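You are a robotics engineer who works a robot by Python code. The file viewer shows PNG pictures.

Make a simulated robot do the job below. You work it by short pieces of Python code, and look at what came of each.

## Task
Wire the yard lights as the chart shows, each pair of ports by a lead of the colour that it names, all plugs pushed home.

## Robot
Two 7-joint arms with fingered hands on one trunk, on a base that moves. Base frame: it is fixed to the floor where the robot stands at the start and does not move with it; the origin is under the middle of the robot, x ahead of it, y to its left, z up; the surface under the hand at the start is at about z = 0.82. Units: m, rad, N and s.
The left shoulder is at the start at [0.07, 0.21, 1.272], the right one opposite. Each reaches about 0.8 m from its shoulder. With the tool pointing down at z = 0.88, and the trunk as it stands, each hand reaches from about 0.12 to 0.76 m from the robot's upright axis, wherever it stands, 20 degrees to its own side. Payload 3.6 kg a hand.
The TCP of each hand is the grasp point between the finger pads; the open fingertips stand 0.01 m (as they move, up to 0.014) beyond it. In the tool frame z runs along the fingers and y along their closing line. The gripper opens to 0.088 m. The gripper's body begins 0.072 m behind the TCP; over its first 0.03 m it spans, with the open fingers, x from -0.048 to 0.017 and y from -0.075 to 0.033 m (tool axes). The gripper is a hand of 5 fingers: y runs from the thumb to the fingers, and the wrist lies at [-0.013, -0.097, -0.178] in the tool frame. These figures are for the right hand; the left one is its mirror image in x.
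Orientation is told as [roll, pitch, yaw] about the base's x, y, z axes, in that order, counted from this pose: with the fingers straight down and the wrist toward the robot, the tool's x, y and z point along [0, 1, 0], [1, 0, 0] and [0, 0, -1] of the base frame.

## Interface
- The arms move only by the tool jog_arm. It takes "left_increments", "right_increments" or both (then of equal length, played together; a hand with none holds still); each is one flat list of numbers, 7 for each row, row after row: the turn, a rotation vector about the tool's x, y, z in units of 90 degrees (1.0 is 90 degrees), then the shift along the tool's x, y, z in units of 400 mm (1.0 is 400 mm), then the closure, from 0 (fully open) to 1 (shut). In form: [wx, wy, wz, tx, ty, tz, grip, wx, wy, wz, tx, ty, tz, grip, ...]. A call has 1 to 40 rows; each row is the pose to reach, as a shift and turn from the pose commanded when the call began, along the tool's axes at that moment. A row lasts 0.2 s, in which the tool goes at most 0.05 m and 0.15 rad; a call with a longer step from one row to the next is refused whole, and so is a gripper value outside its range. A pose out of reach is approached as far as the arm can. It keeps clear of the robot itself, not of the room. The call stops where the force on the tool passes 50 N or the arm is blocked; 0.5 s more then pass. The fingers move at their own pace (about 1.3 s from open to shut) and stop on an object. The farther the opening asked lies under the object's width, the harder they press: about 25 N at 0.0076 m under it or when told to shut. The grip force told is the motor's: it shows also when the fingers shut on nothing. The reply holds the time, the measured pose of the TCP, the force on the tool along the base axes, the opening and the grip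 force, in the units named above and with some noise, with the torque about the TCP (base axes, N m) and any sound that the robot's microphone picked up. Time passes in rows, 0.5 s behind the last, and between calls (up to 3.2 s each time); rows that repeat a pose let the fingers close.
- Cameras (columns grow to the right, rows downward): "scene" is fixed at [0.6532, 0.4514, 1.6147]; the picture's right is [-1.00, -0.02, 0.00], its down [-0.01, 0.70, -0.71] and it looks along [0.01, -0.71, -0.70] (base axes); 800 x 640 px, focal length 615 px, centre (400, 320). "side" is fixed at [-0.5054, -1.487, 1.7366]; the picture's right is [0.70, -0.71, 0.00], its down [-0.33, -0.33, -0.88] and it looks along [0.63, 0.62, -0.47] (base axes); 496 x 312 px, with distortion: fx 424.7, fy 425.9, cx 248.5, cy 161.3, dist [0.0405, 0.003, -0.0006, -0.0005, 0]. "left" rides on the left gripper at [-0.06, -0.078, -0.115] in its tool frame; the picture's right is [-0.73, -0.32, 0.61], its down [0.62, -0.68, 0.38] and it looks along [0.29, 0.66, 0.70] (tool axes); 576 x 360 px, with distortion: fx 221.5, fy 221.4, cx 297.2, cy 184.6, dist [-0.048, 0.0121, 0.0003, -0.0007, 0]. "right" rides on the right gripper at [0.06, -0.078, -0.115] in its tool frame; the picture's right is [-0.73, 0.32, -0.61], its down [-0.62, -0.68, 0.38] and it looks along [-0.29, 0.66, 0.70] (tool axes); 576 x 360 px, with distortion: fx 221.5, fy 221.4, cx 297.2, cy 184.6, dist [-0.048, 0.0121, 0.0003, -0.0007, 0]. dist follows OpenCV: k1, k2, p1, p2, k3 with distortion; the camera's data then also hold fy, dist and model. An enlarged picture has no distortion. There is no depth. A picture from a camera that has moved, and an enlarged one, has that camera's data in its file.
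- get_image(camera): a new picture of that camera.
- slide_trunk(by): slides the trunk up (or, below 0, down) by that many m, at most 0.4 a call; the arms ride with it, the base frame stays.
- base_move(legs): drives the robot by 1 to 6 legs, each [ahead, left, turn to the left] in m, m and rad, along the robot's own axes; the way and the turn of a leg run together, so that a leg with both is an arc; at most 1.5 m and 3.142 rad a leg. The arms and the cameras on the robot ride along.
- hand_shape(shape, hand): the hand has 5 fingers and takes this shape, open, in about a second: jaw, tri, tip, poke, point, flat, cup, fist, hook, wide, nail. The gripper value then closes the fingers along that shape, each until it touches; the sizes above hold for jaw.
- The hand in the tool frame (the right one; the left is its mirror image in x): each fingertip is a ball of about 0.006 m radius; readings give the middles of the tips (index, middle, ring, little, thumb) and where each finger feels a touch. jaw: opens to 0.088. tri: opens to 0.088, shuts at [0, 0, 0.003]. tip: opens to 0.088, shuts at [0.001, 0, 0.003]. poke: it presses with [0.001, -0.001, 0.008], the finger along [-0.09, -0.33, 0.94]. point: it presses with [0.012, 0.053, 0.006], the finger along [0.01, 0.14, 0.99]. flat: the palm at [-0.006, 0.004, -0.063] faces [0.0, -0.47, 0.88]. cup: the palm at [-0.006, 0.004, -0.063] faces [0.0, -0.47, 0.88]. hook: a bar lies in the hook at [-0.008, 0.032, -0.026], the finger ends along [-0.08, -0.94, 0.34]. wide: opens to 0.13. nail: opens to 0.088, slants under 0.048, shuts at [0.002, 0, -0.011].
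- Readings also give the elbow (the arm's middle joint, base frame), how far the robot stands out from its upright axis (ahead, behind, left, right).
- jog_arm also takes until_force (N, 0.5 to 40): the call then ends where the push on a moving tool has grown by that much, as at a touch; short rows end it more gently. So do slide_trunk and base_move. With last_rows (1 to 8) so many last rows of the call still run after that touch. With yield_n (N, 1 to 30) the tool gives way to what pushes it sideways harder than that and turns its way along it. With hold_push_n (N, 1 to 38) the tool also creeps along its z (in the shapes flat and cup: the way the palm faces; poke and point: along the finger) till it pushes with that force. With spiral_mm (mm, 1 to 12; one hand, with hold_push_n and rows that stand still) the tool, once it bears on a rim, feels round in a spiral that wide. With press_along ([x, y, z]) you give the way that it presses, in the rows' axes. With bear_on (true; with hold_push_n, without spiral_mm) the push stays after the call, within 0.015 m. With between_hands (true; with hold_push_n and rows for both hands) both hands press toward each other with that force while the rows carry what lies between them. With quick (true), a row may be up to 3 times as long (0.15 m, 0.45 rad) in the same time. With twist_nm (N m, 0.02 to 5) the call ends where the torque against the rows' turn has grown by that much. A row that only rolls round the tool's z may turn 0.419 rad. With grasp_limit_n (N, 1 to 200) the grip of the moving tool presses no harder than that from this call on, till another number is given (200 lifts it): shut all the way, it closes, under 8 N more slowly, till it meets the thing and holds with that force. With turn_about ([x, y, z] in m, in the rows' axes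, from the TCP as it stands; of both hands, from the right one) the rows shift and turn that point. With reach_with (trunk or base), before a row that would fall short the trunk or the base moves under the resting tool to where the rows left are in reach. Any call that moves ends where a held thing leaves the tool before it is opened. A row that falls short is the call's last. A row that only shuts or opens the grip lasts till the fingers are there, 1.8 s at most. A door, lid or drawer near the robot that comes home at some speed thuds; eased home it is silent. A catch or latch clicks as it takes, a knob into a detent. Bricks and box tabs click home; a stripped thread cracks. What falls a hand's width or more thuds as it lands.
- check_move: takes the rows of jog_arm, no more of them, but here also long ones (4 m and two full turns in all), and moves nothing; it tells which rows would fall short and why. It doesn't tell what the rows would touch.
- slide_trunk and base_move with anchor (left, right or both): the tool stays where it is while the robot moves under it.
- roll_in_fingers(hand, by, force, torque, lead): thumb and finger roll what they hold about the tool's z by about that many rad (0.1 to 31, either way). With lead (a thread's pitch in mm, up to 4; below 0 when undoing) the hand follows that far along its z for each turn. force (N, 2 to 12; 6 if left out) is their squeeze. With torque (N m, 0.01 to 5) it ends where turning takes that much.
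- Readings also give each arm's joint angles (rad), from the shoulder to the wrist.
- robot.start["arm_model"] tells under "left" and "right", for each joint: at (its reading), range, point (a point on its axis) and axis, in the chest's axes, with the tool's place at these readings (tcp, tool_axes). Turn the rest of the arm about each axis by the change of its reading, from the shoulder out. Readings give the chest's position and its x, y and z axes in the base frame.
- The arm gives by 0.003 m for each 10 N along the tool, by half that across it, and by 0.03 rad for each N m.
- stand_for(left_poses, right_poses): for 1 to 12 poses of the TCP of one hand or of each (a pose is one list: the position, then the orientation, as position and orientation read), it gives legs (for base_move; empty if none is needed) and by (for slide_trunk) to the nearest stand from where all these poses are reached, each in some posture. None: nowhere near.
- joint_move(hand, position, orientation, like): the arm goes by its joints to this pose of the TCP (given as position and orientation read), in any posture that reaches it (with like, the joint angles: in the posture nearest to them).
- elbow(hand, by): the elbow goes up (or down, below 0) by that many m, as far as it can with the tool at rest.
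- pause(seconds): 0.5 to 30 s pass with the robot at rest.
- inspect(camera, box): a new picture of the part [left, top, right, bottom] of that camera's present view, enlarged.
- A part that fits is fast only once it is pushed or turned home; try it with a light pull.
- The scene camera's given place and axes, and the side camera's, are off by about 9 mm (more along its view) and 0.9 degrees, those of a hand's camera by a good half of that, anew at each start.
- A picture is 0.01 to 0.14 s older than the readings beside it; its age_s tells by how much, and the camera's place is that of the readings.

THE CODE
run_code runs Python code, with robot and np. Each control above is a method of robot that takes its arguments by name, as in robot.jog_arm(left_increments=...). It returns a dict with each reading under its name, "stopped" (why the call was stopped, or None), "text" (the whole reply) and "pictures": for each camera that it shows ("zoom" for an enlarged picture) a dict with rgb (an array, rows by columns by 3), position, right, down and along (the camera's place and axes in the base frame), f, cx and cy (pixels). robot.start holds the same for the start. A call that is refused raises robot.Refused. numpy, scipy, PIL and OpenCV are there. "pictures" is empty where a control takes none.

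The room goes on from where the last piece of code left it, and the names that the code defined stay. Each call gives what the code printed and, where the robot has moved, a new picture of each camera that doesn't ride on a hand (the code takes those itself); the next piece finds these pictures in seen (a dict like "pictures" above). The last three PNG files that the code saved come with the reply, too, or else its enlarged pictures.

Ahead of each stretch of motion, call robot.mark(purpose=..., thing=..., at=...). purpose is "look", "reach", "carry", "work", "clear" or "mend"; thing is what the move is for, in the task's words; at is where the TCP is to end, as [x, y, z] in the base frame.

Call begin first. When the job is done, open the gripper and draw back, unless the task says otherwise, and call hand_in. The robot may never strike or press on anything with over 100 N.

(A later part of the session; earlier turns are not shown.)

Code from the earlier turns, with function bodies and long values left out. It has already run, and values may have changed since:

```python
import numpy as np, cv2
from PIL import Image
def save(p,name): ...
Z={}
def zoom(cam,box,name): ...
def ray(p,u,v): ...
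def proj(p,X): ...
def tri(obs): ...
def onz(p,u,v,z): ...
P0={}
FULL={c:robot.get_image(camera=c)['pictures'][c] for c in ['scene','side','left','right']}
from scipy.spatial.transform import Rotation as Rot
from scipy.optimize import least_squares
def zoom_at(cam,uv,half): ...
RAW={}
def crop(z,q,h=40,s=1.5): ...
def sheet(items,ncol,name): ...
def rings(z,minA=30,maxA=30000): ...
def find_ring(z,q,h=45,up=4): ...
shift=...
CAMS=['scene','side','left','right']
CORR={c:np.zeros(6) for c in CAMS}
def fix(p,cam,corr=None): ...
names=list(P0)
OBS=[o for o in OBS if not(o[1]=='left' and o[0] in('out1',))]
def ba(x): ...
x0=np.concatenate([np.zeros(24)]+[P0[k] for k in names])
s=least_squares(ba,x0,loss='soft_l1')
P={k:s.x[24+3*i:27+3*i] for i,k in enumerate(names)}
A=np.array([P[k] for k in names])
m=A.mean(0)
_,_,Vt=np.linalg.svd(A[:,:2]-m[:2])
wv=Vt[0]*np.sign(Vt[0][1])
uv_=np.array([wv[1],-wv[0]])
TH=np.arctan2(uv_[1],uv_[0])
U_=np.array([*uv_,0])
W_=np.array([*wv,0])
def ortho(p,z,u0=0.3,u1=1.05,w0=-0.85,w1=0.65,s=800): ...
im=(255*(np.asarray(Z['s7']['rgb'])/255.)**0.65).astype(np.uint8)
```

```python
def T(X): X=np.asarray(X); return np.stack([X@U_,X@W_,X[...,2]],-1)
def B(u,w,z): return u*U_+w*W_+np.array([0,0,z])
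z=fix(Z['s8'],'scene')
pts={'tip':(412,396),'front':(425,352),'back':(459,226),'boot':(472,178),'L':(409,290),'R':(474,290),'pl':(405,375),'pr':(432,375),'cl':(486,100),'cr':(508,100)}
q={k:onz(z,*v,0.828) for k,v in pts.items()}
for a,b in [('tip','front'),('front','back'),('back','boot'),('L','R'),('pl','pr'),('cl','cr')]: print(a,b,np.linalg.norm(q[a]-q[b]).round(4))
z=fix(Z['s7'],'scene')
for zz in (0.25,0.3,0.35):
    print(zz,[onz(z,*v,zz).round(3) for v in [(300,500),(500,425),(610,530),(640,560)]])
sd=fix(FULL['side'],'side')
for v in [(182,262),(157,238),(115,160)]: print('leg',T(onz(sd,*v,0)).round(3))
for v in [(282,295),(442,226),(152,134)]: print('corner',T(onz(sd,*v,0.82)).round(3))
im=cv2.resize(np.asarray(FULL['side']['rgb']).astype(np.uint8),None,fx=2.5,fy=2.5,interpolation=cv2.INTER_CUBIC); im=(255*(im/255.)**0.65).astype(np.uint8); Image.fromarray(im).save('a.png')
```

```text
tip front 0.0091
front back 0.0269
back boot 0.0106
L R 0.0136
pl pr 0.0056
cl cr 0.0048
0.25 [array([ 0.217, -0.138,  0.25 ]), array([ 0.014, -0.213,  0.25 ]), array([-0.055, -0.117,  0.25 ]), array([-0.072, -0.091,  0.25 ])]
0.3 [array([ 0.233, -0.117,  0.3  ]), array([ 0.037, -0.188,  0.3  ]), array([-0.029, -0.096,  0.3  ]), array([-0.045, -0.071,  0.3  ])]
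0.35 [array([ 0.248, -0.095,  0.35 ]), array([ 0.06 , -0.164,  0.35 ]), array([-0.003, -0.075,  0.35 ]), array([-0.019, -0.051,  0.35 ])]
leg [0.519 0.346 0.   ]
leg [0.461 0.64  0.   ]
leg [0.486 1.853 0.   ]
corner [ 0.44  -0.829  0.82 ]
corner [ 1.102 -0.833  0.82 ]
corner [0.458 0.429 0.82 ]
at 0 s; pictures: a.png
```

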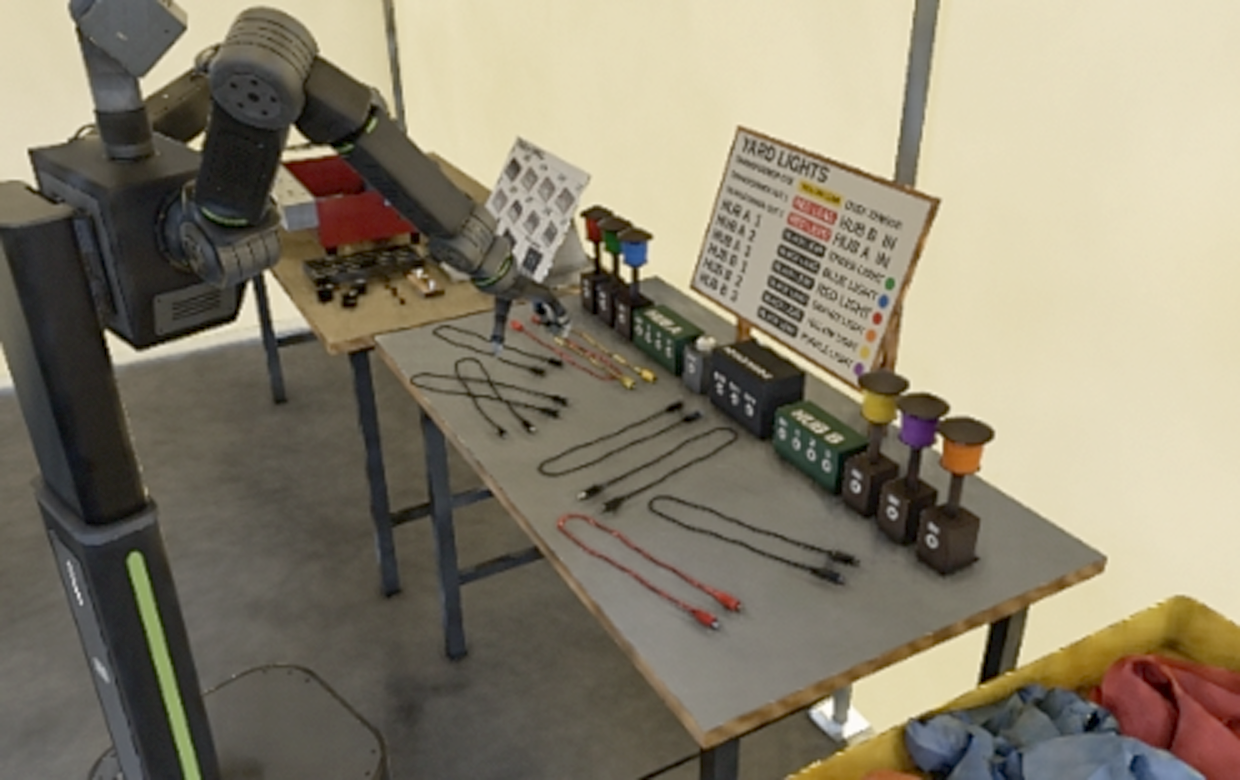

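```python
AM=robot.start['arm_model']
def rod(a,t):
    K=np.array([[0,-a[2],a[1]],[a[2],0,-a[0]],[-a[1],a[0],0]]); return np.eye(3)+np.sin(t)*K+(1-np.cos(t))*K@K
MD={}
for h in AM:
    m=AM[h]; ax=np.array(m['axis']); ax/=np.linalg.norm(ax,axis=1)[:,None]
    Rt=np.array(m['tool_axes']).T; U,_,Vt=np.linalg.svd(Rt)
    MD[h]=dict(q0=np.array(m['at']),ax=ax,pt=np.array(m['point']),tcp=np.array(m['tcp']),R=U@Vt,lim=np.array(m['range']))
def fk(h,q):
    m=MD[h]; R=np.eye(3); t=np.zeros(3); axs=[];pts=[]
    for i in range(7):
        a=m['ax'][i];p=m['pt'][i]
        axs.append(R@a);pts.append(R@p+t)
        Ri=rod(a,q[i]-m['q0'][i]); t=t+R@(p-Ri@p); R=R@Ri
    return R@m['tcp']+t,R@m['R'],np.array(axs),np.array(pts)
def logR(R): return Rot.from_matrix(R).as_rotvec()
def ik(h,p,R,q,it=60,null=0.15):
    m=MD[h];lo,hi=m['lim'].T; q=np.array(q,float); mid=(lo+hi)/2; half=(hi-lo)/2
    for k in range(it):
        pp,RR,axs,pts=fk(h,q)
        e=np.concatenate([p-pp,0.3*logR(R@RR.T)])
        J=np.vstack([np.cross(axs,pp-pts).T,0.3*axs.T])
        Ji=J.T@np.linalg.inv(J@J.T+1e-4*np.eye(6))
        x=(q-mid)/half; g=-x**5
        dq=Ji@e+(null if k<it-8 else 0)*(np.eye(7)-np.linalg.pinv(J)@J)@g*3
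        n=np.abs(dq).max()
        if n>0.3: dq*=0.3/n
        q=np.clip(q+dq,lo,hi)
    pp,RR,axs,pts=fk(h,q)
    err=np.linalg.norm(np.concatenate([p-pp,0.3*logR(R@RR.T)]))
    return q,err,np.minimum(q-lo,hi-q).min(),pts[3]
R0=np.array([[0,1,0],[1,0,0],[0,0,-1]],float).T
def Rz(a): return rod(np.array([0,0,1.]),a)
def grasp_R(h,phi,a,opt='A',roll=0):
    # in table frame; phi: heading of the pin (rad); a: lean of fingers toward the pin
    d=np.array([np.cos(phi),np.sin(phi),0]); up=np.array([0,0,1.])
    zt=np.sin(a)*d-np.cos(a)*up; f=np.cos(a)*d+np.sin(a)*up
    s=1 if (h=='right')==(opt=='A') else -1
    xt=s*f; yt=np.cross(zt,xt)
    return rod(d,roll)@np.array([xt,yt,zt]).T
rng=np.random.default_rng(0)
def best_ik(h,p,R,n=4):
    lo,hi=MD[h]['lim'].T; best=None
    for i in range(n):
        q0=MD['left']['q0'] if i==0 else lo+(hi-lo)*(0.2+0.6*rng.random(7))
        r=ik(h,p,R,q0,it=50)
        sc=r[2] if r[1]<1e-3 else -r[1]*10
        if best is None or sc>best[0]: best=(sc,)+r
    return best
import time
t0=time.time()
for h,opt in [('left','A')]:
  for a in (35,50):
    print(h,opt,a)
    for du in (0.5,0.57,0.63):
        print(du,[ (dw,round(best_ik(h,np.array([du,dw,0.862-1.25]),grasp_R(h,0,np.radians(a),opt))[0],2)) for dw in (-0.2,-0.1,0,0.1,0.2,0.3,0.4,0.5,0.6)])
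print(time.time()-t0)
```

```text
left A 35
0.5 [(-0.2, np.float64(-2.9)), (-0.1, np.float64(-1.29)), (0, np.float64(-0.05)), (0.1, np.float64(0.0)), (0.2, np.float64(0.1)), (0.3, np.float64(0.19)), (0.4, np.float64(0.28)), (0.5, np.float64(0.41)), (0.6, np.float64(0.51))]
0.57 [(-0.2, np.float64(-2.04)), (-0.1, np.float64(-1.69)), (0, np.float64(-0.5)), (0.1, np.float64(0.02)), (0.2, np.float64(0.12)), (0.3, np.float64(0.22)), (0.4, np.float64(0.28)), (0.5, np.float64(0.45)), (0.6, np.float64(0.58))]
0.63 [(-0.2, np.float64(-2.43)), (-0.1, np.float64(-1.42)), (0, np.float64(-0.12)), (0.1, np.float64(0.06)), (0.2, np.float64(0.16)), (0.3, np.float64(0.27)), (0.4, np.float64(0.4)), (0.5, np.float64(0.4)), (0.6, np.float64(0.51))]
left A 50
0.5 [(-0.2, np.float64(-2.87)), (-0.1, np.float64(-1.1)), (0, np.float64(-0.08)), (0.1, np.float64(0.11)), (0.2, np.float64(0.24)), (0.3, np.float64(0.35)), (0.4, np.float64(0.47)), (0.5, np.float64(0.61)), (0.6, np.float64(0.77))]
0.57 [(-0.2, np.float64(-1.94)), (-0.1, np.float64(-1.08)), (0, np.float64(-0.12)), (0.1, np.float64(0.11)), (0.2, np.float64(0.24)), (0.3, np.float64(0.35)), (0.4, np.float64(0.48)), (0.5, np.float64(0.65)), (0.6, np.float64(0.82))]
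0.63 [(-0.2, np.float64(-2.42)), (-0.1, np.float64(-1.25)), (0, np.float64(-0.15)), (0.1, np.float64(0.12)), (0.2, np.float64(0.25)), (0.3, np.float64(0.36)), (0.4, np.float64(0.5)), (0.5, np.float64(0.7)), (0.6, np.float64(0.64))]
2.531689405441284
at 0 s; pictures: none, as the robot has not moved
```

```python
robot.mark(purpose='reach',thing='plug of a black lead',at=list(B(0.795,-0.645,0.83)))
r=robot.hand_shape(shape='tip',hand='left'); print(r['text'])
zoom('scene',[450,230,650,390],'a')
save(robot.get_image(camera='left')['pictures']['left'],'b.png')
zoom('side',[150,70,250,150],'c')
```

```text
t: 0.9
left_position: [0.5172, 0.003, 1.1644]
left_orientation: [0.002, 0.0, -0.001]
left_wrist_force: [0.0, -0.2, 0.1]
left_moment: [0.0, -0.01, 0.0]
left_opening: 0.0874
left_grip_force: 0.1
left_shape: tip
left_fingertips: [[-0.0013, 0.0488, 0.0022], [0.0068, -0.0034, -0.0357], [0.0208, -0.0061, -0.0416], [0.0319, -0.0081, -0.0478], [0.0003, -0.0495, 0.0012]]
left_joint angles: [1.897, 0.389, -1.712, 1.859, 1.208, -1.414, 1.52]
left_elbow: [0.3519, 0.3002, 1.3631]
right_position: [0.3467, -0.4523, 1.1207]
right_orientation: [0.001, 0.003, 0.0]
right_wrist_force: [0.7, -1.4, -0.6]
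right_moment: [0.01, 0.0, -0.01]
right_opening: 0.0874
right_grip_force: 0.2
right_shape: jaw
right_fingertips: [[0.0048, 0.0491, 0.002], [-0.0091, 0.0507, 0.0032], [-0.0225, 0.0509, -0.0005], [-0.036, 0.0485, -0.0162], [-0.0001, -0.0503, 0.0012]]
right_joint angles: [0.133, 2.543, -0.857, 2.253, 0.382, 0.131, 1.766]
right_elbow: [0.0565, -0.4022, 1.5135]
trunk travel left (down, up): [-0.808, 0.132]
robot x, y, heading: [-0.0008, -0.0019, -0.002]
stands out: [0.573, 0.267, 0.357, 0.508]
chest position: [0.0025, -0.0021, 1.2723]
chest axes: [[1.0, 0.0, -0.0021], [0.0, 1.0, 0.0012], [0.0021, -0.0012, 1.0]]
at 1 s; pictures: scene, side, a.png, b.png, c.png
```

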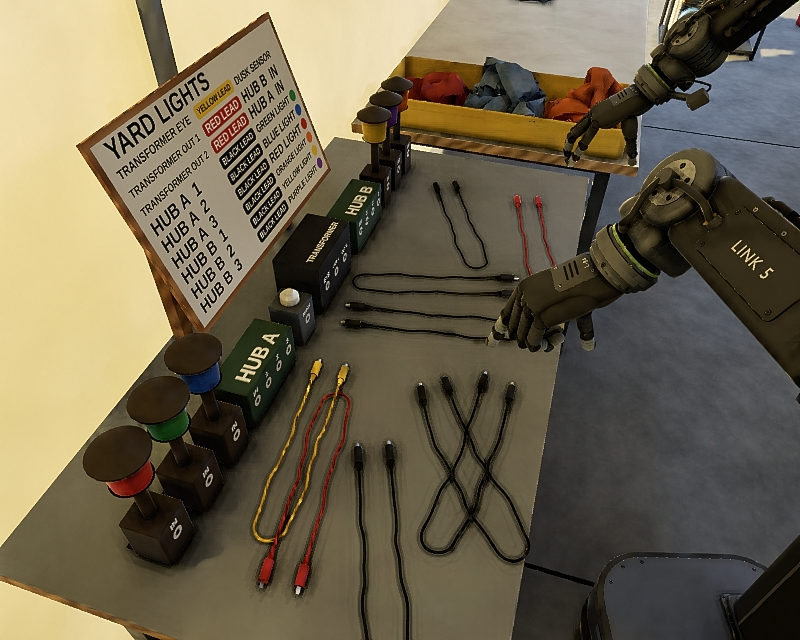

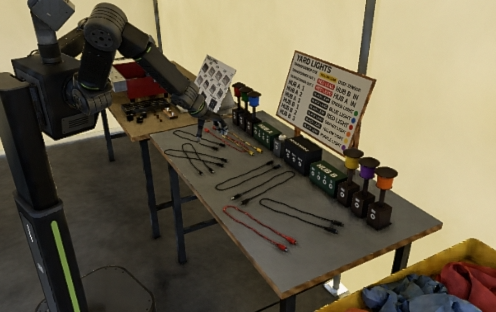

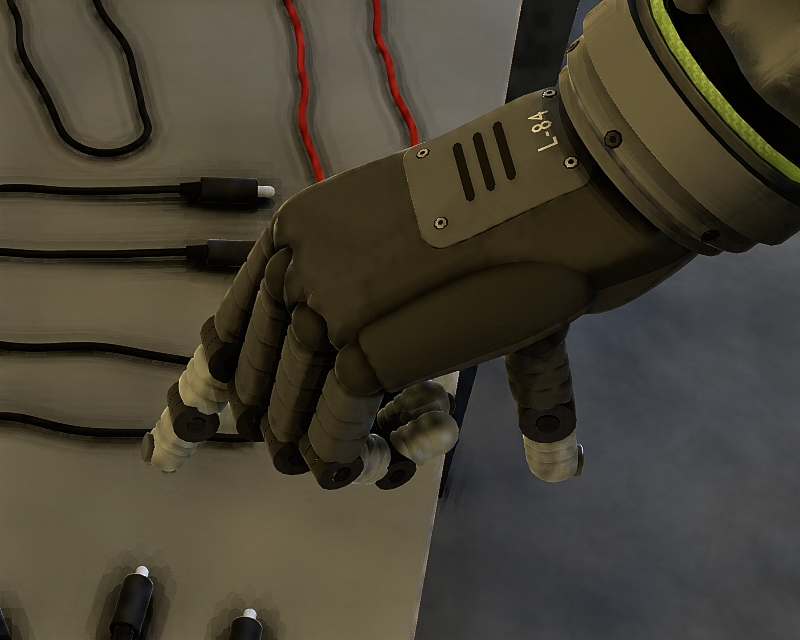

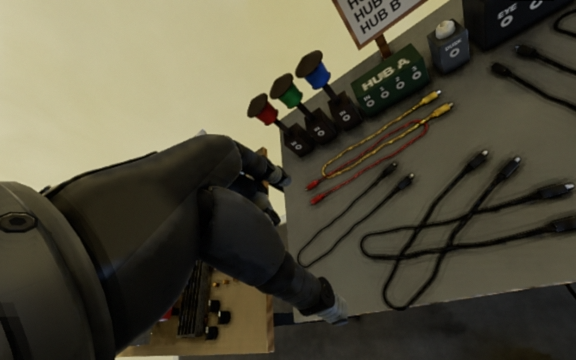

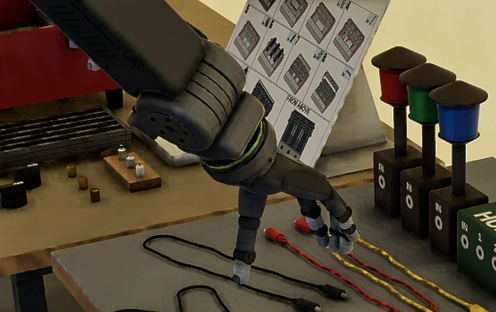

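```python
def bright(z,g=0.6,s=1):
    im=(255*(np.asarray(z['rgb'])/255.)**g).astype(np.uint8)
    return cv2.resize(im,None,fx=s,fy=s,interpolation=cv2.INTER_CUBIC) if s!=1 else im
def pose(r,h):
    R=Rot.from_euler('xyz',r[h+'_orientation']).as_matrix()@R0
    return np.array(r[h+'_position'],float),R
z=zoom('scene',[640,50,770,154],'t1')
p,R=pose(r,'right'); im=bright(z)
zz=fix(z,'scene')
c=p+R@np.array([0.06,-0.078,-0.115])
for d,col in zip(R.T,[(255,0,0),(0,255,0),(0,0,255)]):
    a_,b_=proj(zz,c),proj(zz,c+0.02*d); cv2.line(im,tuple(a_.astype(int)),tuple(b_.astype(int)),col,1)
Image.fromarray(im).save('a.png')
z=zoom('side',[172,98,222,138],'t2'); zz=fix(z,'side'); im=bright(z,s=2)
p,R=pose(r,'left')
for t in r['left_fingertips']:
    cv2.circle(im,tuple((2*proj(zz,p+R@np.array(t))).astype(int)),3,(255,0,0),-1)
Image.fromarray(im).save('b.png'); print(z['f'],z['cx'],z['cy'])
z=zoom('scene',[470,270,600,374],'t3'); zz=fix(z,'scene'); im=bright(z)
for t in r['left_fingertips']:
    cv2.circle(im,tuple((proj(zz,p+R@np.array(t))).astype(int)),3,(255,0,0),-1)
Image.fromarray(im).save('c.png')
# lamp hat
a=fix(Z['s3'],'scene'); b=fix(Z['d1'],'side')
X,e=tri([ray(a,316,218),ray(b,319,153)]); print('hat',T(X),e, 'radius',(386-247)/2/a['f']*((X-a['position'])@a['along']))
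```

```text
3319.7 649.9 493.0
hat [ 0.91719544 -0.55566021  1.02884302] [np.float64(0.0007350410157301422), np.float64(0.0007350410157301444)] radius 0.03687834355581397
at 1 s; pictures: b.png, t3.png, c.png
```

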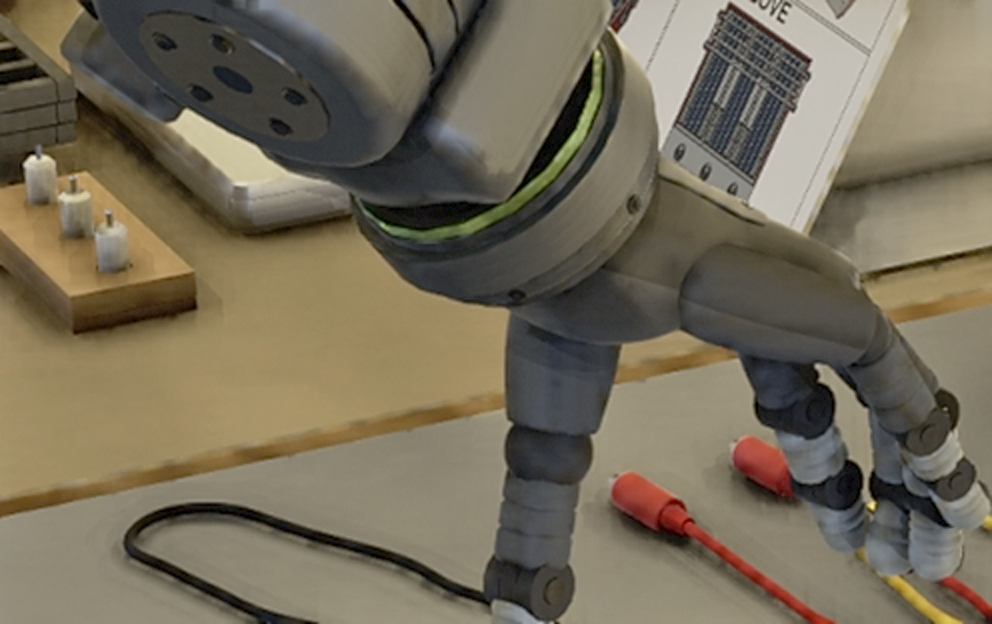

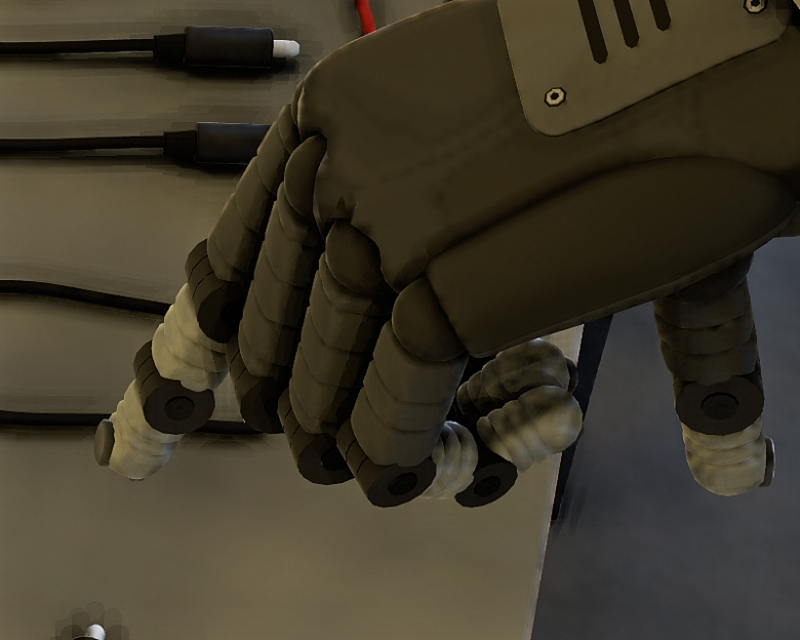

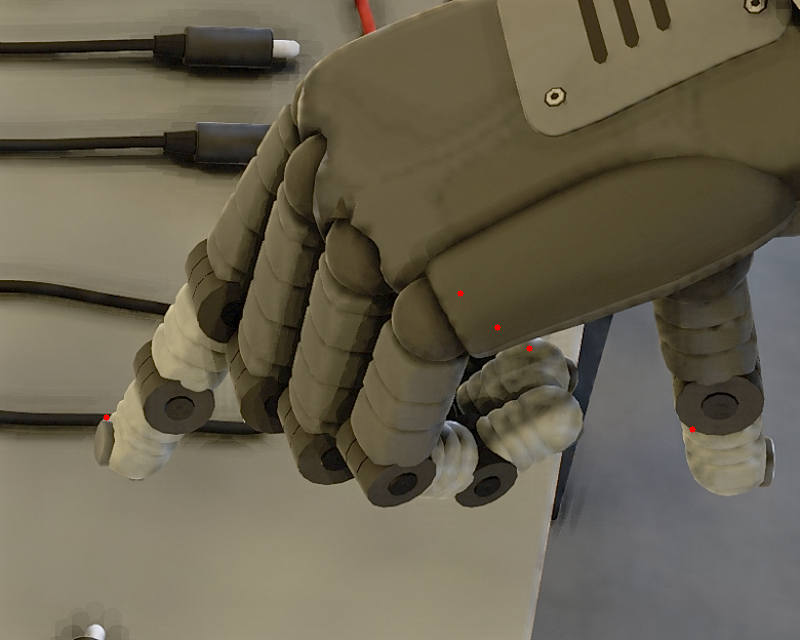

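```python
def insp(cam,box): return robot.inspect(camera=cam,box=box)['pictures']['zoom']
z=insp('scene',[640,50,770,154])
p,R=pose(r,'right'); im=bright(z); zz=fix(z,'scene')
c=p+R@np.array([0.06,-0.078,-0.115])
for d,col in zip(R.T,[(255,0,0),(0,255,0),(0,0,255)]):
    a_,b_=proj(zz,c),proj(zz,c+0.02*d); cv2.line(im,tuple(a_.astype(int)),tuple(b_.astype(int)),col,1)
Image.fromarray(im).save('a.png')
def tipsview(cam,box,h,r,s=1):
    z=insp(cam,box); zz=fix(z,cam); im=bright(z,s=s); p,R=pose(r,h)
    for t in r[h+'_fingertips']:
        X=p+R@np.array(t); rad=0.006*zz['f']/((X-zz['position'])@zz['along'])
        cv2.circle(im,tuple((s*proj(zz,X)).astype(int)),int(rad*s),(255,0,0),1)
    return z,im
Z['t4'],im=tipsview('scene',[540,90,670,194],'right',r); Image.fromarray(im).save('b.png')
Z['t5'],im=tipsview('side',[175,100,255,150],'right',r,2); Image.fromarray(im).save('c.png')
```

```text
at 1 s; pictures: a.png, b.png, c.png
```

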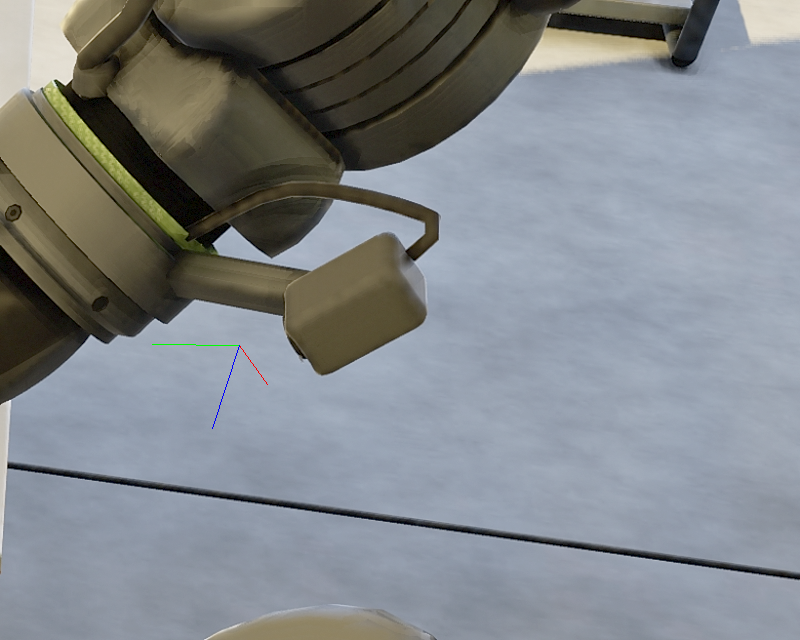

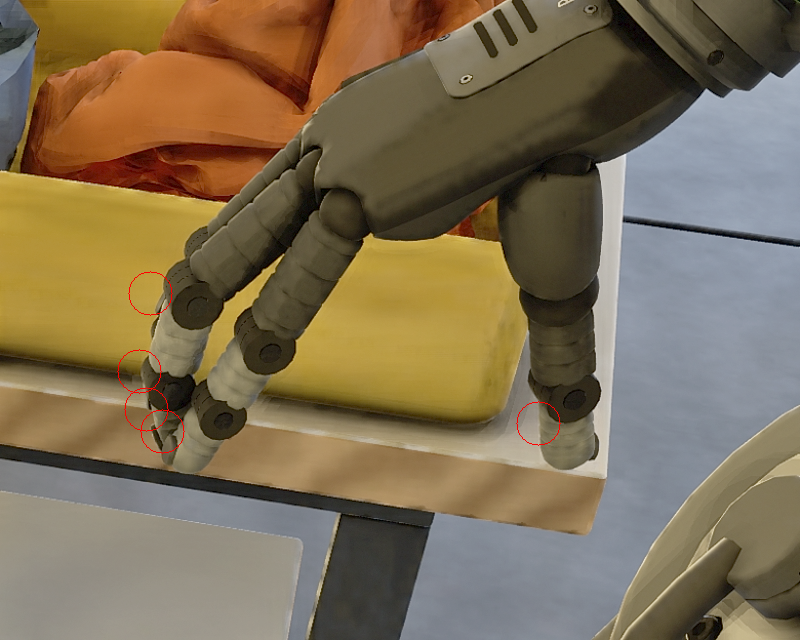

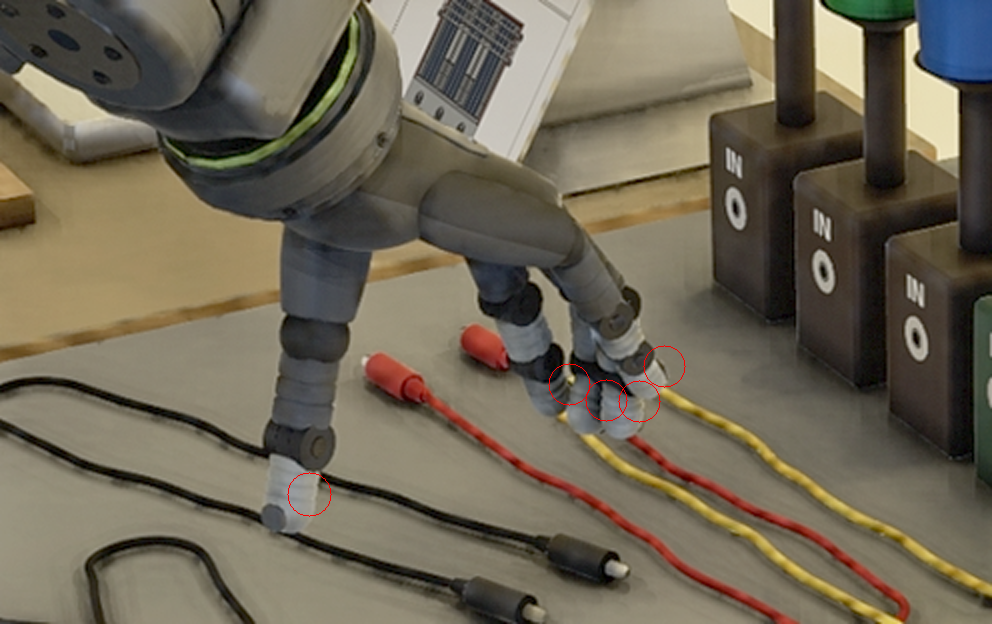

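```python
Z['t6'],im=tipsview('left',[240,150,336,210],'left',r,2); Image.fromarray(im).save('a.png')
Z['t7'],im=tipsview('left',[280,275,376,335],'left',r,2); Image.fromarray(im).save('b.png')
Z['t8'],im=tipsview('right',[205,280,301,340],'right',r,2); Image.fromarray(im).save('c.png')
```

```text
at 1 s; pictures: a.png, b.png, c.png
```

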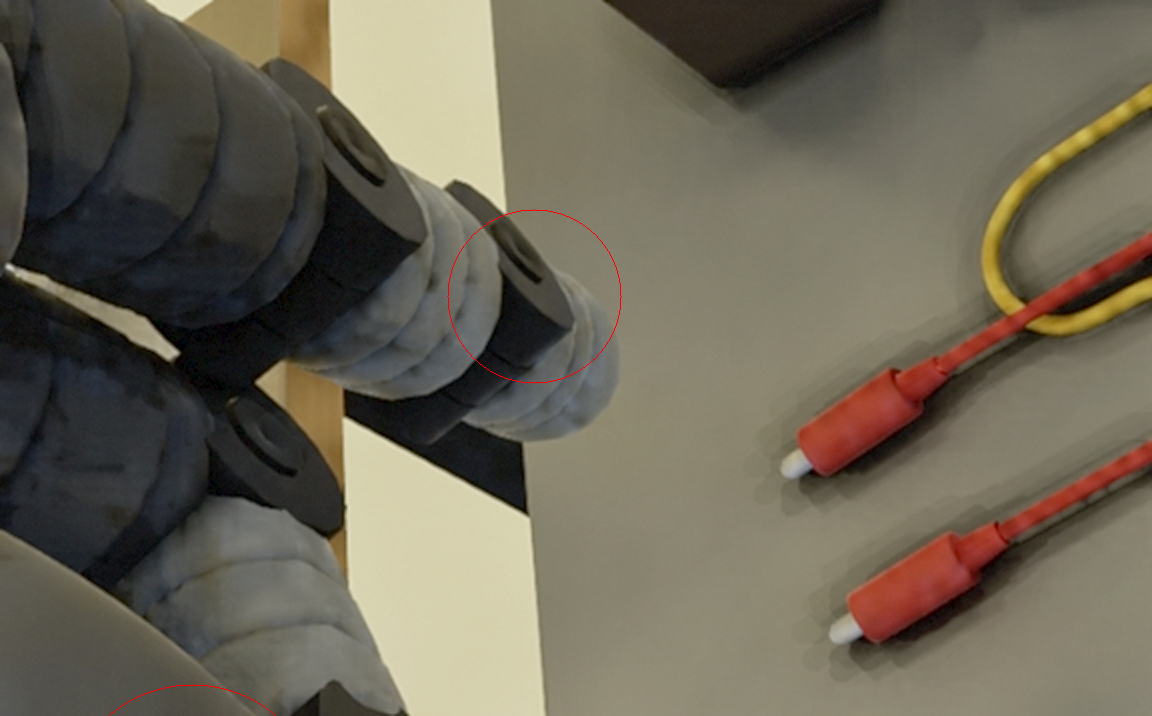

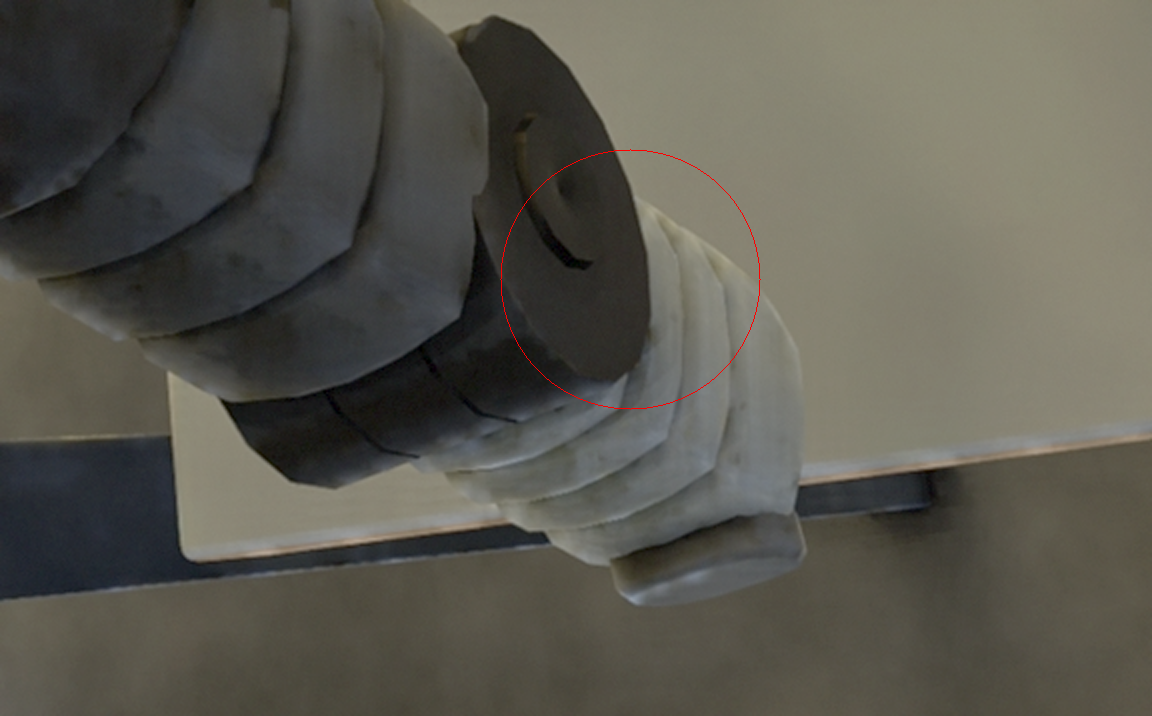

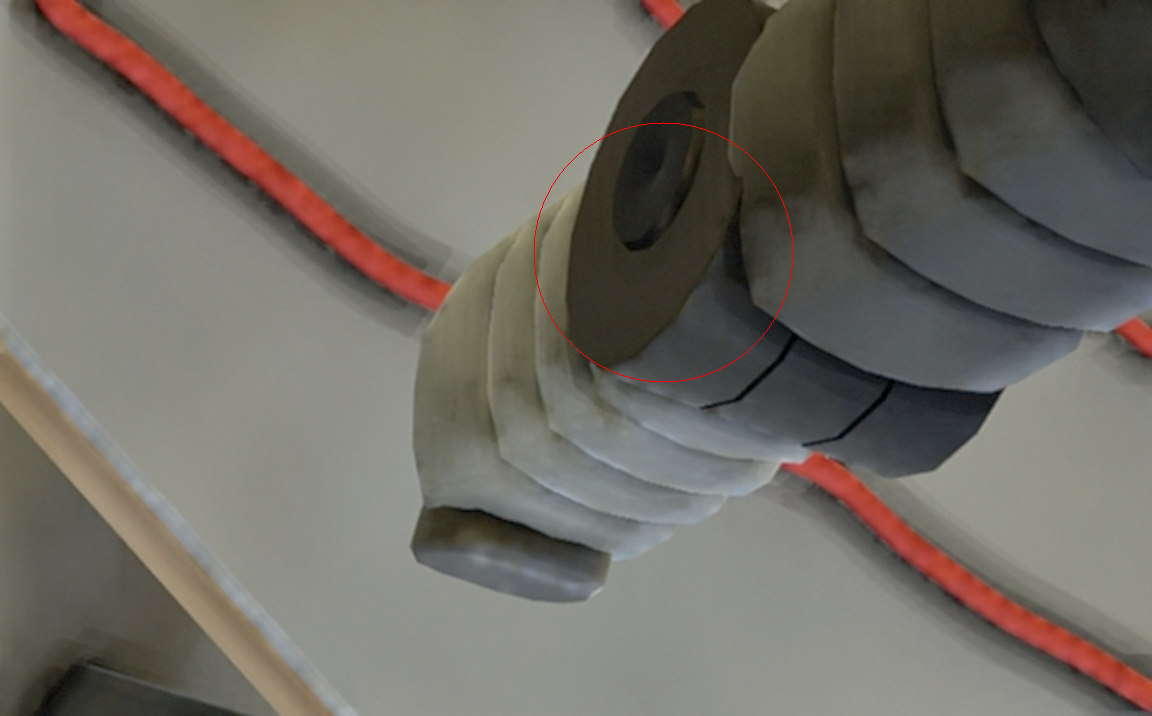

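```python
TOBS=[]  # cam, picture, uv, hand pose, tip in tool frame, sigma (m)
def addtip(cam,z,uv,r,h,i,sig=0.001):
    p,R=pose(r,h); TOBS.append((cam,z,np.array(uv,float),p,R,np.array(r[h+'_fingertips'][i]),sig,h))
addtip('scene',Z['t3'],(138,448),r,'left',0); addtip('scene',Z['t3'],(724,460),r,'left',4)
addtip('scene',Z['t4'],(190,452),r,'right',0); addtip('scene',Z['t4'],(566,448),r,'right',4)
for uv,i in [((289,511),4),((547,397),0),((586,415),1),((620,419),2)]: addtip('side',Z['t5'],np.array(uv)/2,r,'right',i,0.0015)
addtip('left',Z['t6'],(267.5,178),r,'left',0); addtip('left',Z['t7'],(327,210),r,'left',4); addtip('right',Z['t8'],(281,204),r,'right',4)
PITCH=[('red','green',.08),('green','blue',.08),('AIN','A1',.038),('A1','A2',.038),('A2','A3',.038),('eye','out1',.045),('out1','out2',.045),('BIN','B1',.038),('B1','B2',.038),('B2','B3',.038),('yellow','purple',.08),('purple','orange',.08)]
KOBS=[] # known port positions from insertions: name, xyz, sigma
def run_ba(tipprior=0.002,verbose=True,pitch=0.0003):
    global P,U_,W_,TH,TIPOFF
    # pictures of one standstill share a small pose noise
    groups=sorted({(o[1],tuple(np.round(o[2]['position'],2))) for o in OBS if o[1] in('left','right')})
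    gi={g:i for i,g in enumerate(groups)}
    n=len(names); NG=len(groups)
    def unpack(x):
        C={c:x[6*i:6*i+6] for i,c in enumerate(CAMS)}
        th,u0,z0=x[24:27]; ws=x[27:27+n]; off=x[27+n:30+n]; G=x[30+n:].reshape(-1,6)
        Uv=np.array([np.cos(th),np.sin(th),0]);Wv=np.array([-np.sin(th),np.cos(th),0])
        return C,{k:u0*Uv+ws[i]*Wv+[0,0,z0] for i,k in enumerate(names)},off,G,Uv,Wv
    def f(x):
        C,Pn,off,G,_,_=unpack(x); res=[]
        for k,cam,z,uv in OBS:
            c=C[cam]
            if cam in('left','right'): c=c+G[gi[(cam,tuple(np.round(z['position'],2)))]]
            res+=list((proj(fix(z,cam,c),Pn[k])-uv)/0.7)
        for cam,z,uv,p,R,t,sig,h in TOBS:
            X=p+R@(t+off*[1 if h=='left' else -1,1,1]); q=fix(z,cam,C[cam]); d=(X-q['position'])@q['along']
            res+=list((proj(q,X)-uv)*d/z['f']/sig)
        for c in CAMS:
            s=1 if c in('scene','side') else 0.6
            res+=list(C[c][:3]/(np.radians(0.9)*s/1.3)); res+=list(C[c][3:]/(np.array([.006,.006,.009])*s))
        res+=list(off/tipprior); res+=list((G/np.array([.001]*3+[.0003]*3)).ravel())
        for a,b,d in PITCH: res.append((np.linalg.norm(Pn[a]-Pn[b])-d)/pitch)
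        for k,X,sig in KOBS: res+=list((Pn[k]-X)/sig)
        return np.array(res)
    x0=np.concatenate([np.concatenate([CORR[c] for c in CAMS]),[TH,P['red']@U_,P['red'][2]],[P[k]@W_ for k in names],np.zeros(3+6*NG)])
    s=least_squares(f,x0,loss='soft_l1',x_scale=0.001,max_nfev=25)
    C,P,TIPOFF,G,U_,W_=unpack(s.x); TH=s.x[24]
    for c in CAMS: CORR[c]=C[c].copy()
    if verbose:
        for c in CAMS: print(c,np.degrees(CORR[c][:3]).round(2),(CORR[c][3:]*1000).round(1))
        res=f(s.x); print('cost',round(s.cost,1),'ring rms',np.sqrt(np.mean(res[:2*len(OBS)]**2)).round(2),'tip res',res[2*len(OBS):2*len(OBS)+2*len(TOBS)].round(1))
        print('yaw',np.degrees(TH).round(3),'u',s.x[25].round(4),'z',s.x[26].round(4),'tipoff',(TIPOFF*1000).round(1)); print(dict(zip(names,s.x[27:27+n].round(4).tolist())))
run_ba(0.0003); run_ba(0.01); run_ba(0.002)
```

```text
scene [ 0.6   0.1  -0.32] [-2.3 -7.2 -2.3]
side [-0.19 -0.21  0.24] [ 3.4 -2.1  9.6]
left [-0.08 -0.48 -0.46] [-0.9 -3.5  5. ]
right [0.1  0.41 0.04] [ 4.5 -3.1  6.2]
cost 9.4 ring rms 0.17 tip res [ 0.2  0.2  0.4  0.4 -0.2 -0.2  0.2 -1.1 -0.2 -0.3  0.7  0.4  0.4  0.1
  0.  -0.3  0.7  0.4 -0.5 -0.9 -0.  -0.4]
yaw -16.134 u 0.8923 z 0.8674 tipoff [-0.1 -0.1  0. ]
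{'red': 0.3286, 'green': 0.2486, 'blue': 0.1685, 'AIN': 0.1004, 'A1': 0.0624, 'A2': 0.0245, 'A3': -0.0136, 'dusk': -0.0937, 'eye': -0.1868, 'out1': -0.2318, 'out2': -0.2769, 'BIN': -0.37, 'B1': -0.408, 'B2': -0.446, 'B3': -0.484, 'yellow': -0.5521, 'purple': -0.6321, 'orange': -0.7122}
scene [ 0.53  0.25 -0.44] [ 2.1 -7.1 -1. ]
side [-0.29 -0.27  0.41] [-0.1 -1.7  7.3]
left [-0.25 -0.42 -0.35] [1.7 0.2 1.6]
right [-0.08  0.28  0.05] [2.  0.4 2.3]
cost 6.6 ring rms 0.17 tip res [ 0.3 -0.2  0.5  0.3 -0.2  0.   0.2 -0.7 -0.3 -0.1  0.6  0.3  0.3  0.
 -0.1 -0.4  0.8  0.5 -0.2 -0.7 -0.2 -0.3]
yaw -16.16 u 0.8852 z 0.8654 tipoff [-0.7 -6.3  0.9]
{'red': 0.327, 'green': 0.247, 'blue': 0.1669, 'AIN': 0.0989, 'A1': 0.061, 'A2': 0.023, 'A3': -0.015, 'dusk': -0.0951, 'eye': -0.188, 'out1': -0.2331, 'out2': -0.2781, 'BIN': -0.3711, 'B1': -0.4092, 'B2': -0.4471, 'B3': -0.4851, 'yellow': -0.5531, 'purple': -0.6331, 'orange': -0.7131}
scene [ 0.56  0.18 -0.37] [-0.2 -7.2 -1.4]
side [-0.25 -0.22  0.33] [ 1.  -2.   8.7]
left [-0.15 -0.46 -0.4 ] [ 0.6 -1.7  3.4]
right [0.01 0.36 0.06] [ 3.  -1.3  4.4]
cost 8.2 ring rms 0.17 tip res [ 0.2 -0.1  0.4  0.3 -0.2  0.   0.2 -0.8 -0.3 -0.2  0.6  0.3  0.3  0.1
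 -0.  -0.4  0.8  0.4 -0.3 -0.8 -0.1 -0.5]
yaw -16.162 u 0.8888 z 0.8664 tipoff [-0.6 -3.1  0.5]
{'red': 0.3278, 'green': 0.2478, 'blue': 0.1678, 'AIN': 0.0998, 'A1': 0.0618, 'A2': 0.0238, 'A3': -0.0142, 'dusk': -0.0942, 'eye': -0.1872, 'out1': -0.2323, 'out2': -0.2773, 'BIN': -0.3704, 'B1': -0.4084, 'B2': -0.4463, 'B3': -0.4843, 'yellow': -0.5524, 'purple': -0.6324, 'orange': -0.7124}
at 1 s; pictures: none, as the robot has not moved
```

```python
PW={k:float(P[k]@W_) for k in names}; UP=float(P['red']@U_); ZP=float(P['red'][2])
A_=np.radians(33)
PICK={'Y1':(0.845,-0.02,-83),'Y2':(0.797,-0.02,-83),'R1a':(0.768,0.33,97),'R1b':(0.72,0.325,97),'K1a':(0.714,0.13,-68),'K1b':(0.672,0.11,-68),
'K2a':(0.657,-0.015,-60),'K2b':(0.62,-0.045,-60),'K3a':(0.564,-0.075,-92),'K3b':(0.515,-0.065,-92),'K4a':(0.827,-0.137,3),'K4b':(0.834,-0.186,3),
'K5a':(0.567,-0.31,-168),'K5b':(0.577,-0.358,-168),'K6a':(0.797,-0.645,-67),'K6b':(0.754,-0.665,-67),'R2a':(0.602,-0.65,-78),'R2b':(0.555,-0.66,-78)}
def tpose(h,k,roll=0):
    if k in PICK:
        u,w,ph=PICK[k]; return np.array([u,w,0.832]),grasp_R(h,np.radians(ph),A_)
    return np.array([UP-0.015,PW[k],ZP]),grasp_R(h,0,A_,roll=roll)
def tochest(st,p,R):
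    ub,wb,th,zc=st; Rb=Rz(np.radians(th)); return Rb.T@(p-np.array([ub,wb,zc])),Rb.T@R
QS={}
def score(h,st,keys,roll=0):
    out={}
    for k in keys:
        p,R=tochest(st,*tpose(h,k,roll))
        q0=QS.get((h,k))
        if q0 is None: b=best_ik(h,p,R,4); q,err,mg,el=b[1:]
        else: q,err,mg,el=ik(h,p,R,q0,it=25)
        if err<1e-3: QS[(h,k)]=q
        out[k]=min(mg,(q[3]-0.45)*0.6) if err<1e-3 else -err*10
    return out
import itertools
def search(h,keys,ubs,wbs,ths,zcs,roll=0,top=6):
    res=[]
    for st in itertools.product(ubs,wbs,ths,zcs):
        o=score(h,st,keys,roll); res.append((min(o.values()),st,o))
    res.sort(key=lambda x:-x[0])
    for m,st,o in res[:top]: print(round(m,2),st,{k:round(float(v),2) for k,v in o.items()})
    return res
t0=time.time()
res=search('left',['K6a','orange','B1','K5a','R2b','BIN'],[0.12,0.18],[-0.95,-0.85,-0.75,-0.65],[0,-20,-40,-60],[1.27,1.17])
print(time.time()-t0)
```

```text
0.11 (0.18, -0.65, -40, 1.27) {'K6a': 0.55, 'orange': 0.11, 'B1': 0.37, 'K5a': 0.21, 'R2b': 0.25, 'BIN': 0.43}
-0.01 (0.12, -0.65, -40, 1.27) {'K6a': 0.63, 'orange': -0.01, 'B1': 0.44, 'K5a': 0.05, 'R2b': 0.32, 'BIN': 0.43}
-0.03 (0.12, -0.65, -40, 1.17) {'K6a': 0.38, 'orange': 0.16, 'B1': 0.44, 'K5a': 0.07, 'R2b': -0.03, 'BIN': 0.49}
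-0.22 (0.18, -0.65, -20, 1.27) {'K6a': 0.54, 'orange': -0.22, 'B1': 0.33, 'K5a': 0.21, 'R2b': 0.36, 'BIN': 0.37}
-0.26 (0.18, -0.65, -20, 1.17) {'K6a': 0.25, 'orange': -0.26, 'B1': 0.2, 'K5a': 0.16, 'R2b': 0.04, 'BIN': 0.24}
-0.34 (0.12, -0.65, -20, 1.17) {'K6a': 0.37, 'orange': -0.34, 'B1': 0.27, 'K5a': 0.01, 'R2b': 0.17, 'BIN': 0.35}
4.4814581871032715
at 1 s; pictures: none, as the robot has not moved
```

```python
SEEDS=[np.array(s) for s in ([1.0,0.8,-1.0,1.4,0.5,-0.5,1.0],[0.8,0.3,-0.3,1.3,-0.5,-0.5,0],[1.5,0.5,-1.5,1.4,1.2,-1.0,1.5],[0.6,0.5,0.2,1.4,-1.5,0.8,-1.0])]
def score(h,st,keys,roll=0,ret=False):
    out={}
    for k in keys:
        p,R=tochest(st,*tpose(h,k,roll)); best=None
        for q0 in ([QS[(h,k)]] if (h,k) in QS else [])+SEEDS:
            q,err,mg,el=ik(h,p,R,q0,it=30)
            sc=min(mg,(q[3]-0.45)*0.6) if err<1e-3 else -err*10
            if best is None or sc>best[0]: best=(sc,q,el)
            if sc>0.3: break
        if best[0]>0: QS[(h,k)]=best[1]
        out[k]=best if ret else best[0]
    return out
t0=time.time()
# which sign of roll brings the wrist over the plug
for ro in (-20,20):
    R=grasp_R('left',0,A_,roll=np.radians(ro)); print(ro,(R@[0.013,-0.097,-0.178]).round(3))
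res=search('left',['K6a','orange','B1','K5a','R2b','out1'],[0.10,0.16],[-0.85,-0.75,-0.68],[-15,-30,-45],[1.27,1.2],roll=np.radians(-15),top=10)
print(time.time()-t0)
```

```text
-20 [-0.108 -0.043  0.167]
20 [-0.108 -0.14   0.1  ]
0.1 (0.16, -0.68, -30, 1.27) {'K6a': 0.59, 'orange': 0.19, 'B1': 0.43, 'K5a': 0.1, 'R2b': 0.3, 'out1': 0.3}
0.06 (0.16, -0.68, -30, 1.2) {'K6a': 0.39, 'orange': 0.12, 'B1': 0.33, 'K5a': 0.12, 'R2b': 0.06, 'out1': 0.43}
0.01 (0.16, -0.68, -15, 1.2) {'K6a': 0.39, 'orange': 0.12, 'B1': 0.29, 'K5a': 0.01, 'R2b': 0.17, 'out1': 0.32}
-0.03 (0.16, -0.68, -45, 1.2) {'K6a': 0.41, 'orange': 0.11, 'B1': 0.45, 'K5a': -0.03, 'R2b': -0.02, 'out1': 0.4}
-0.05 (0.16, -0.68, -45, 1.27) {'K6a': 0.63, 'orange': 0.2, 'B1': 0.47, 'K5a': -0.05, 'R2b': 0.25, 'out1': 0.31}
-0.1 (0.16, -0.68, -15, 1.27) {'K6a': 0.57, 'orange': -0.1, 'B1': 0.34, 'K5a': 0.02, 'R2b': 0.4, 'out1': 0.16}
-0.25 (0.1, -0.68, -30, 1.2) {'K6a': 0.48, 'orange': 0.15, 'B1': 0.42, 'K5a': -0.25, 'R2b': 0.18, 'out1': 0.14}
-0.5 (0.1, -0.68, -15, 1.2) {'K6a': 0.51, 'orange': -0.35, 'B1': 0.21, 'K5a': -0.5, 'R2b': 0.32, 'out1': -0.1}
-0.5 (0.16, -0.75, -30, 1.2) {'K6a': 0.5, 'orange': 0.12, 'B1': 0.44, 'K5a': -0.5, 'R2b': 0.05, 'out1': 0.25}
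-0.53 (0.1, -0.68, -45, 1.2) {'K6a': 0.5, 'orange': 0.27, 'B1': 0.47, 'K5a': -0.53, 'R2b': 0.09, 'out1': 0.19}
5.300810813903809
at 1 s; pictures: none, as the robot has not moved
```

```python
res=search('left',['K6a','K6b','orange','purple','B1','K5a','K5b','R2b','K4a','out1'],[0.15,0.19],[-0.68,-0.62,-0.56],[-15,-25,-35],[1.27,1.22],roll=np.radians(-20),top=5)
res=search('left',['Y1','Y2','eye','dusk','K1a','K2a','K3b','A3','red'],[0.18,0.24,0.3],[-0.3,-0.2,-0.1],[-15,-25,-35],[1.27,1.22],roll=np.radians(-20),top=5)
res=search('right',['R1a','R1b','AIN','out2'],[0.12,0.2,0.28],[-0.1,0.0,0.1,0.2],[-15,0,15,30],[1.27,1.22],roll=np.radians(20),top=5)
```

```text
0.21 (0.19, -0.62, -25, 1.27) {'K6a': 0.5, 'K6b': 0.45, 'orange': 0.21, 'purple': 0.22, 'B1': 0.35, 'K5a': 0.27, 'K5b': 0.35, 'R2b': 0.35, 'K4a': 0.43, 'out1': 0.44}
0.15 (0.19, -0.62, -25, 1.22) {'K6a': 0.35, 'K6b': 0.31, 'orange': 0.15, 'purple': 0.17, 'B1': 0.25, 'K5a': 0.16, 'K5b': 0.23, 'R2b': 0.18, 'K4a': 0.51, 'out1': 0.41}
0.15 (0.19, -0.68, -25, 1.27) {'K6a': 0.56, 'K6b': 0.5, 'orange': 0.22, 'purple': 0.24, 'B1': 0.44, 'K5a': 0.15, 'K5b': 0.24, 'R2b': 0.29, 'K4a': 0.3, 'out1': 0.37}
0.14 (0.19, -0.56, -35, 1.27) {'K6a': 0.46, 'K6b': 0.42, 'orange': 0.18, 'purple': 0.19, 'B1': 0.28, 'K5a': 0.14, 'K5b': 0.22, 'R2b': 0.38, 'K4a': 0.55, 'out1': 0.5}
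0.13 (0.15, -0.62, -25, 1.22) {'K6a': 0.4, 'K6b': 0.33, 'orange': 0.13, 'purple': 0.21, 'B1': 0.32, 'K5a': 0.22, 'K5b': 0.29, 'R2b': 0.24, 'K4a': 0.35, 'out1': 0.32}
0.2 (0.24, -0.2, -15, 1.27) {'Y1': 0.6, 'Y2': 0.72, 'eye': 0.2, 'dusk': 0.22, 'K1a': 0.59, 'K2a': 0.37, 'K3b': 0.25, 'A3': 0.25, 'red': 0.31}
0.2 (0.18, -0.1, -35, 1.27) {'Y1': 0.61, 'Y2': 0.73, 'eye': 0.2, 'dusk': 0.21, 'K1a': 0.59, 'K2a': 0.37, 'K3b': 0.23, 'A3': 0.24, 'red': 0.41}
0.19 (0.18, -0.1, -25, 1.27) {'Y1': 0.55, 'Y2': 0.67, 'eye': 0.19, 'dusk': 0.24, 'K1a': 0.68, 'K2a': 0.43, 'K3b': 0.26, 'A3': 0.27, 'red': 0.38}
0.17 (0.24, -0.1, -15, 1.27) {'Y1': 0.63, 'Y2': 0.64, 'eye': 0.17, 'dusk': 0.2, 'K1a': 0.57, 'K2a': 0.38, 'K3b': 0.24, 'A3': 0.22, 'red': 0.35}
0.17 (0.24, -0.2, -25, 1.27) {'Y1': 0.66, 'Y2': 0.76, 'eye': 0.17, 'dusk': 0.18, 'K1a': 0.56, 'K2a': 0.34, 'K3b': 0.23, 'A3': 0.23, 'red': 0.35}
0.26 (0.2, 0.2, 15, 1.27) {'R1a': 0.52, 'R1b': 0.64, 'AIN': 0.28, 'out2': 0.26}
0.25 (0.2, 0.1, 15, 1.27) {'R1a': 0.31, 'R1b': 0.47, 'AIN': 0.25, 'out2': 0.36}
0.24 (0.12, 0.1, 30, 1.22) {'R1a': 0.4, 'R1b': 0.55, 'AIN': 0.24, 'out2': 0.34}
0.23 (0.28, 0.2, 0, 1.27) {'R1a': 0.55, 'R1b': 0.61, 'AIN': 0.23, 'out2': 0.43}
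0.23 (0.28, 0.2, -15, 1.22) {'R1a': 0.32, 'R1b': 0.4, 'AIN': 0.23, 'out2': 0.32}
at 1 s; pictures: none, as the robot has not moved
```

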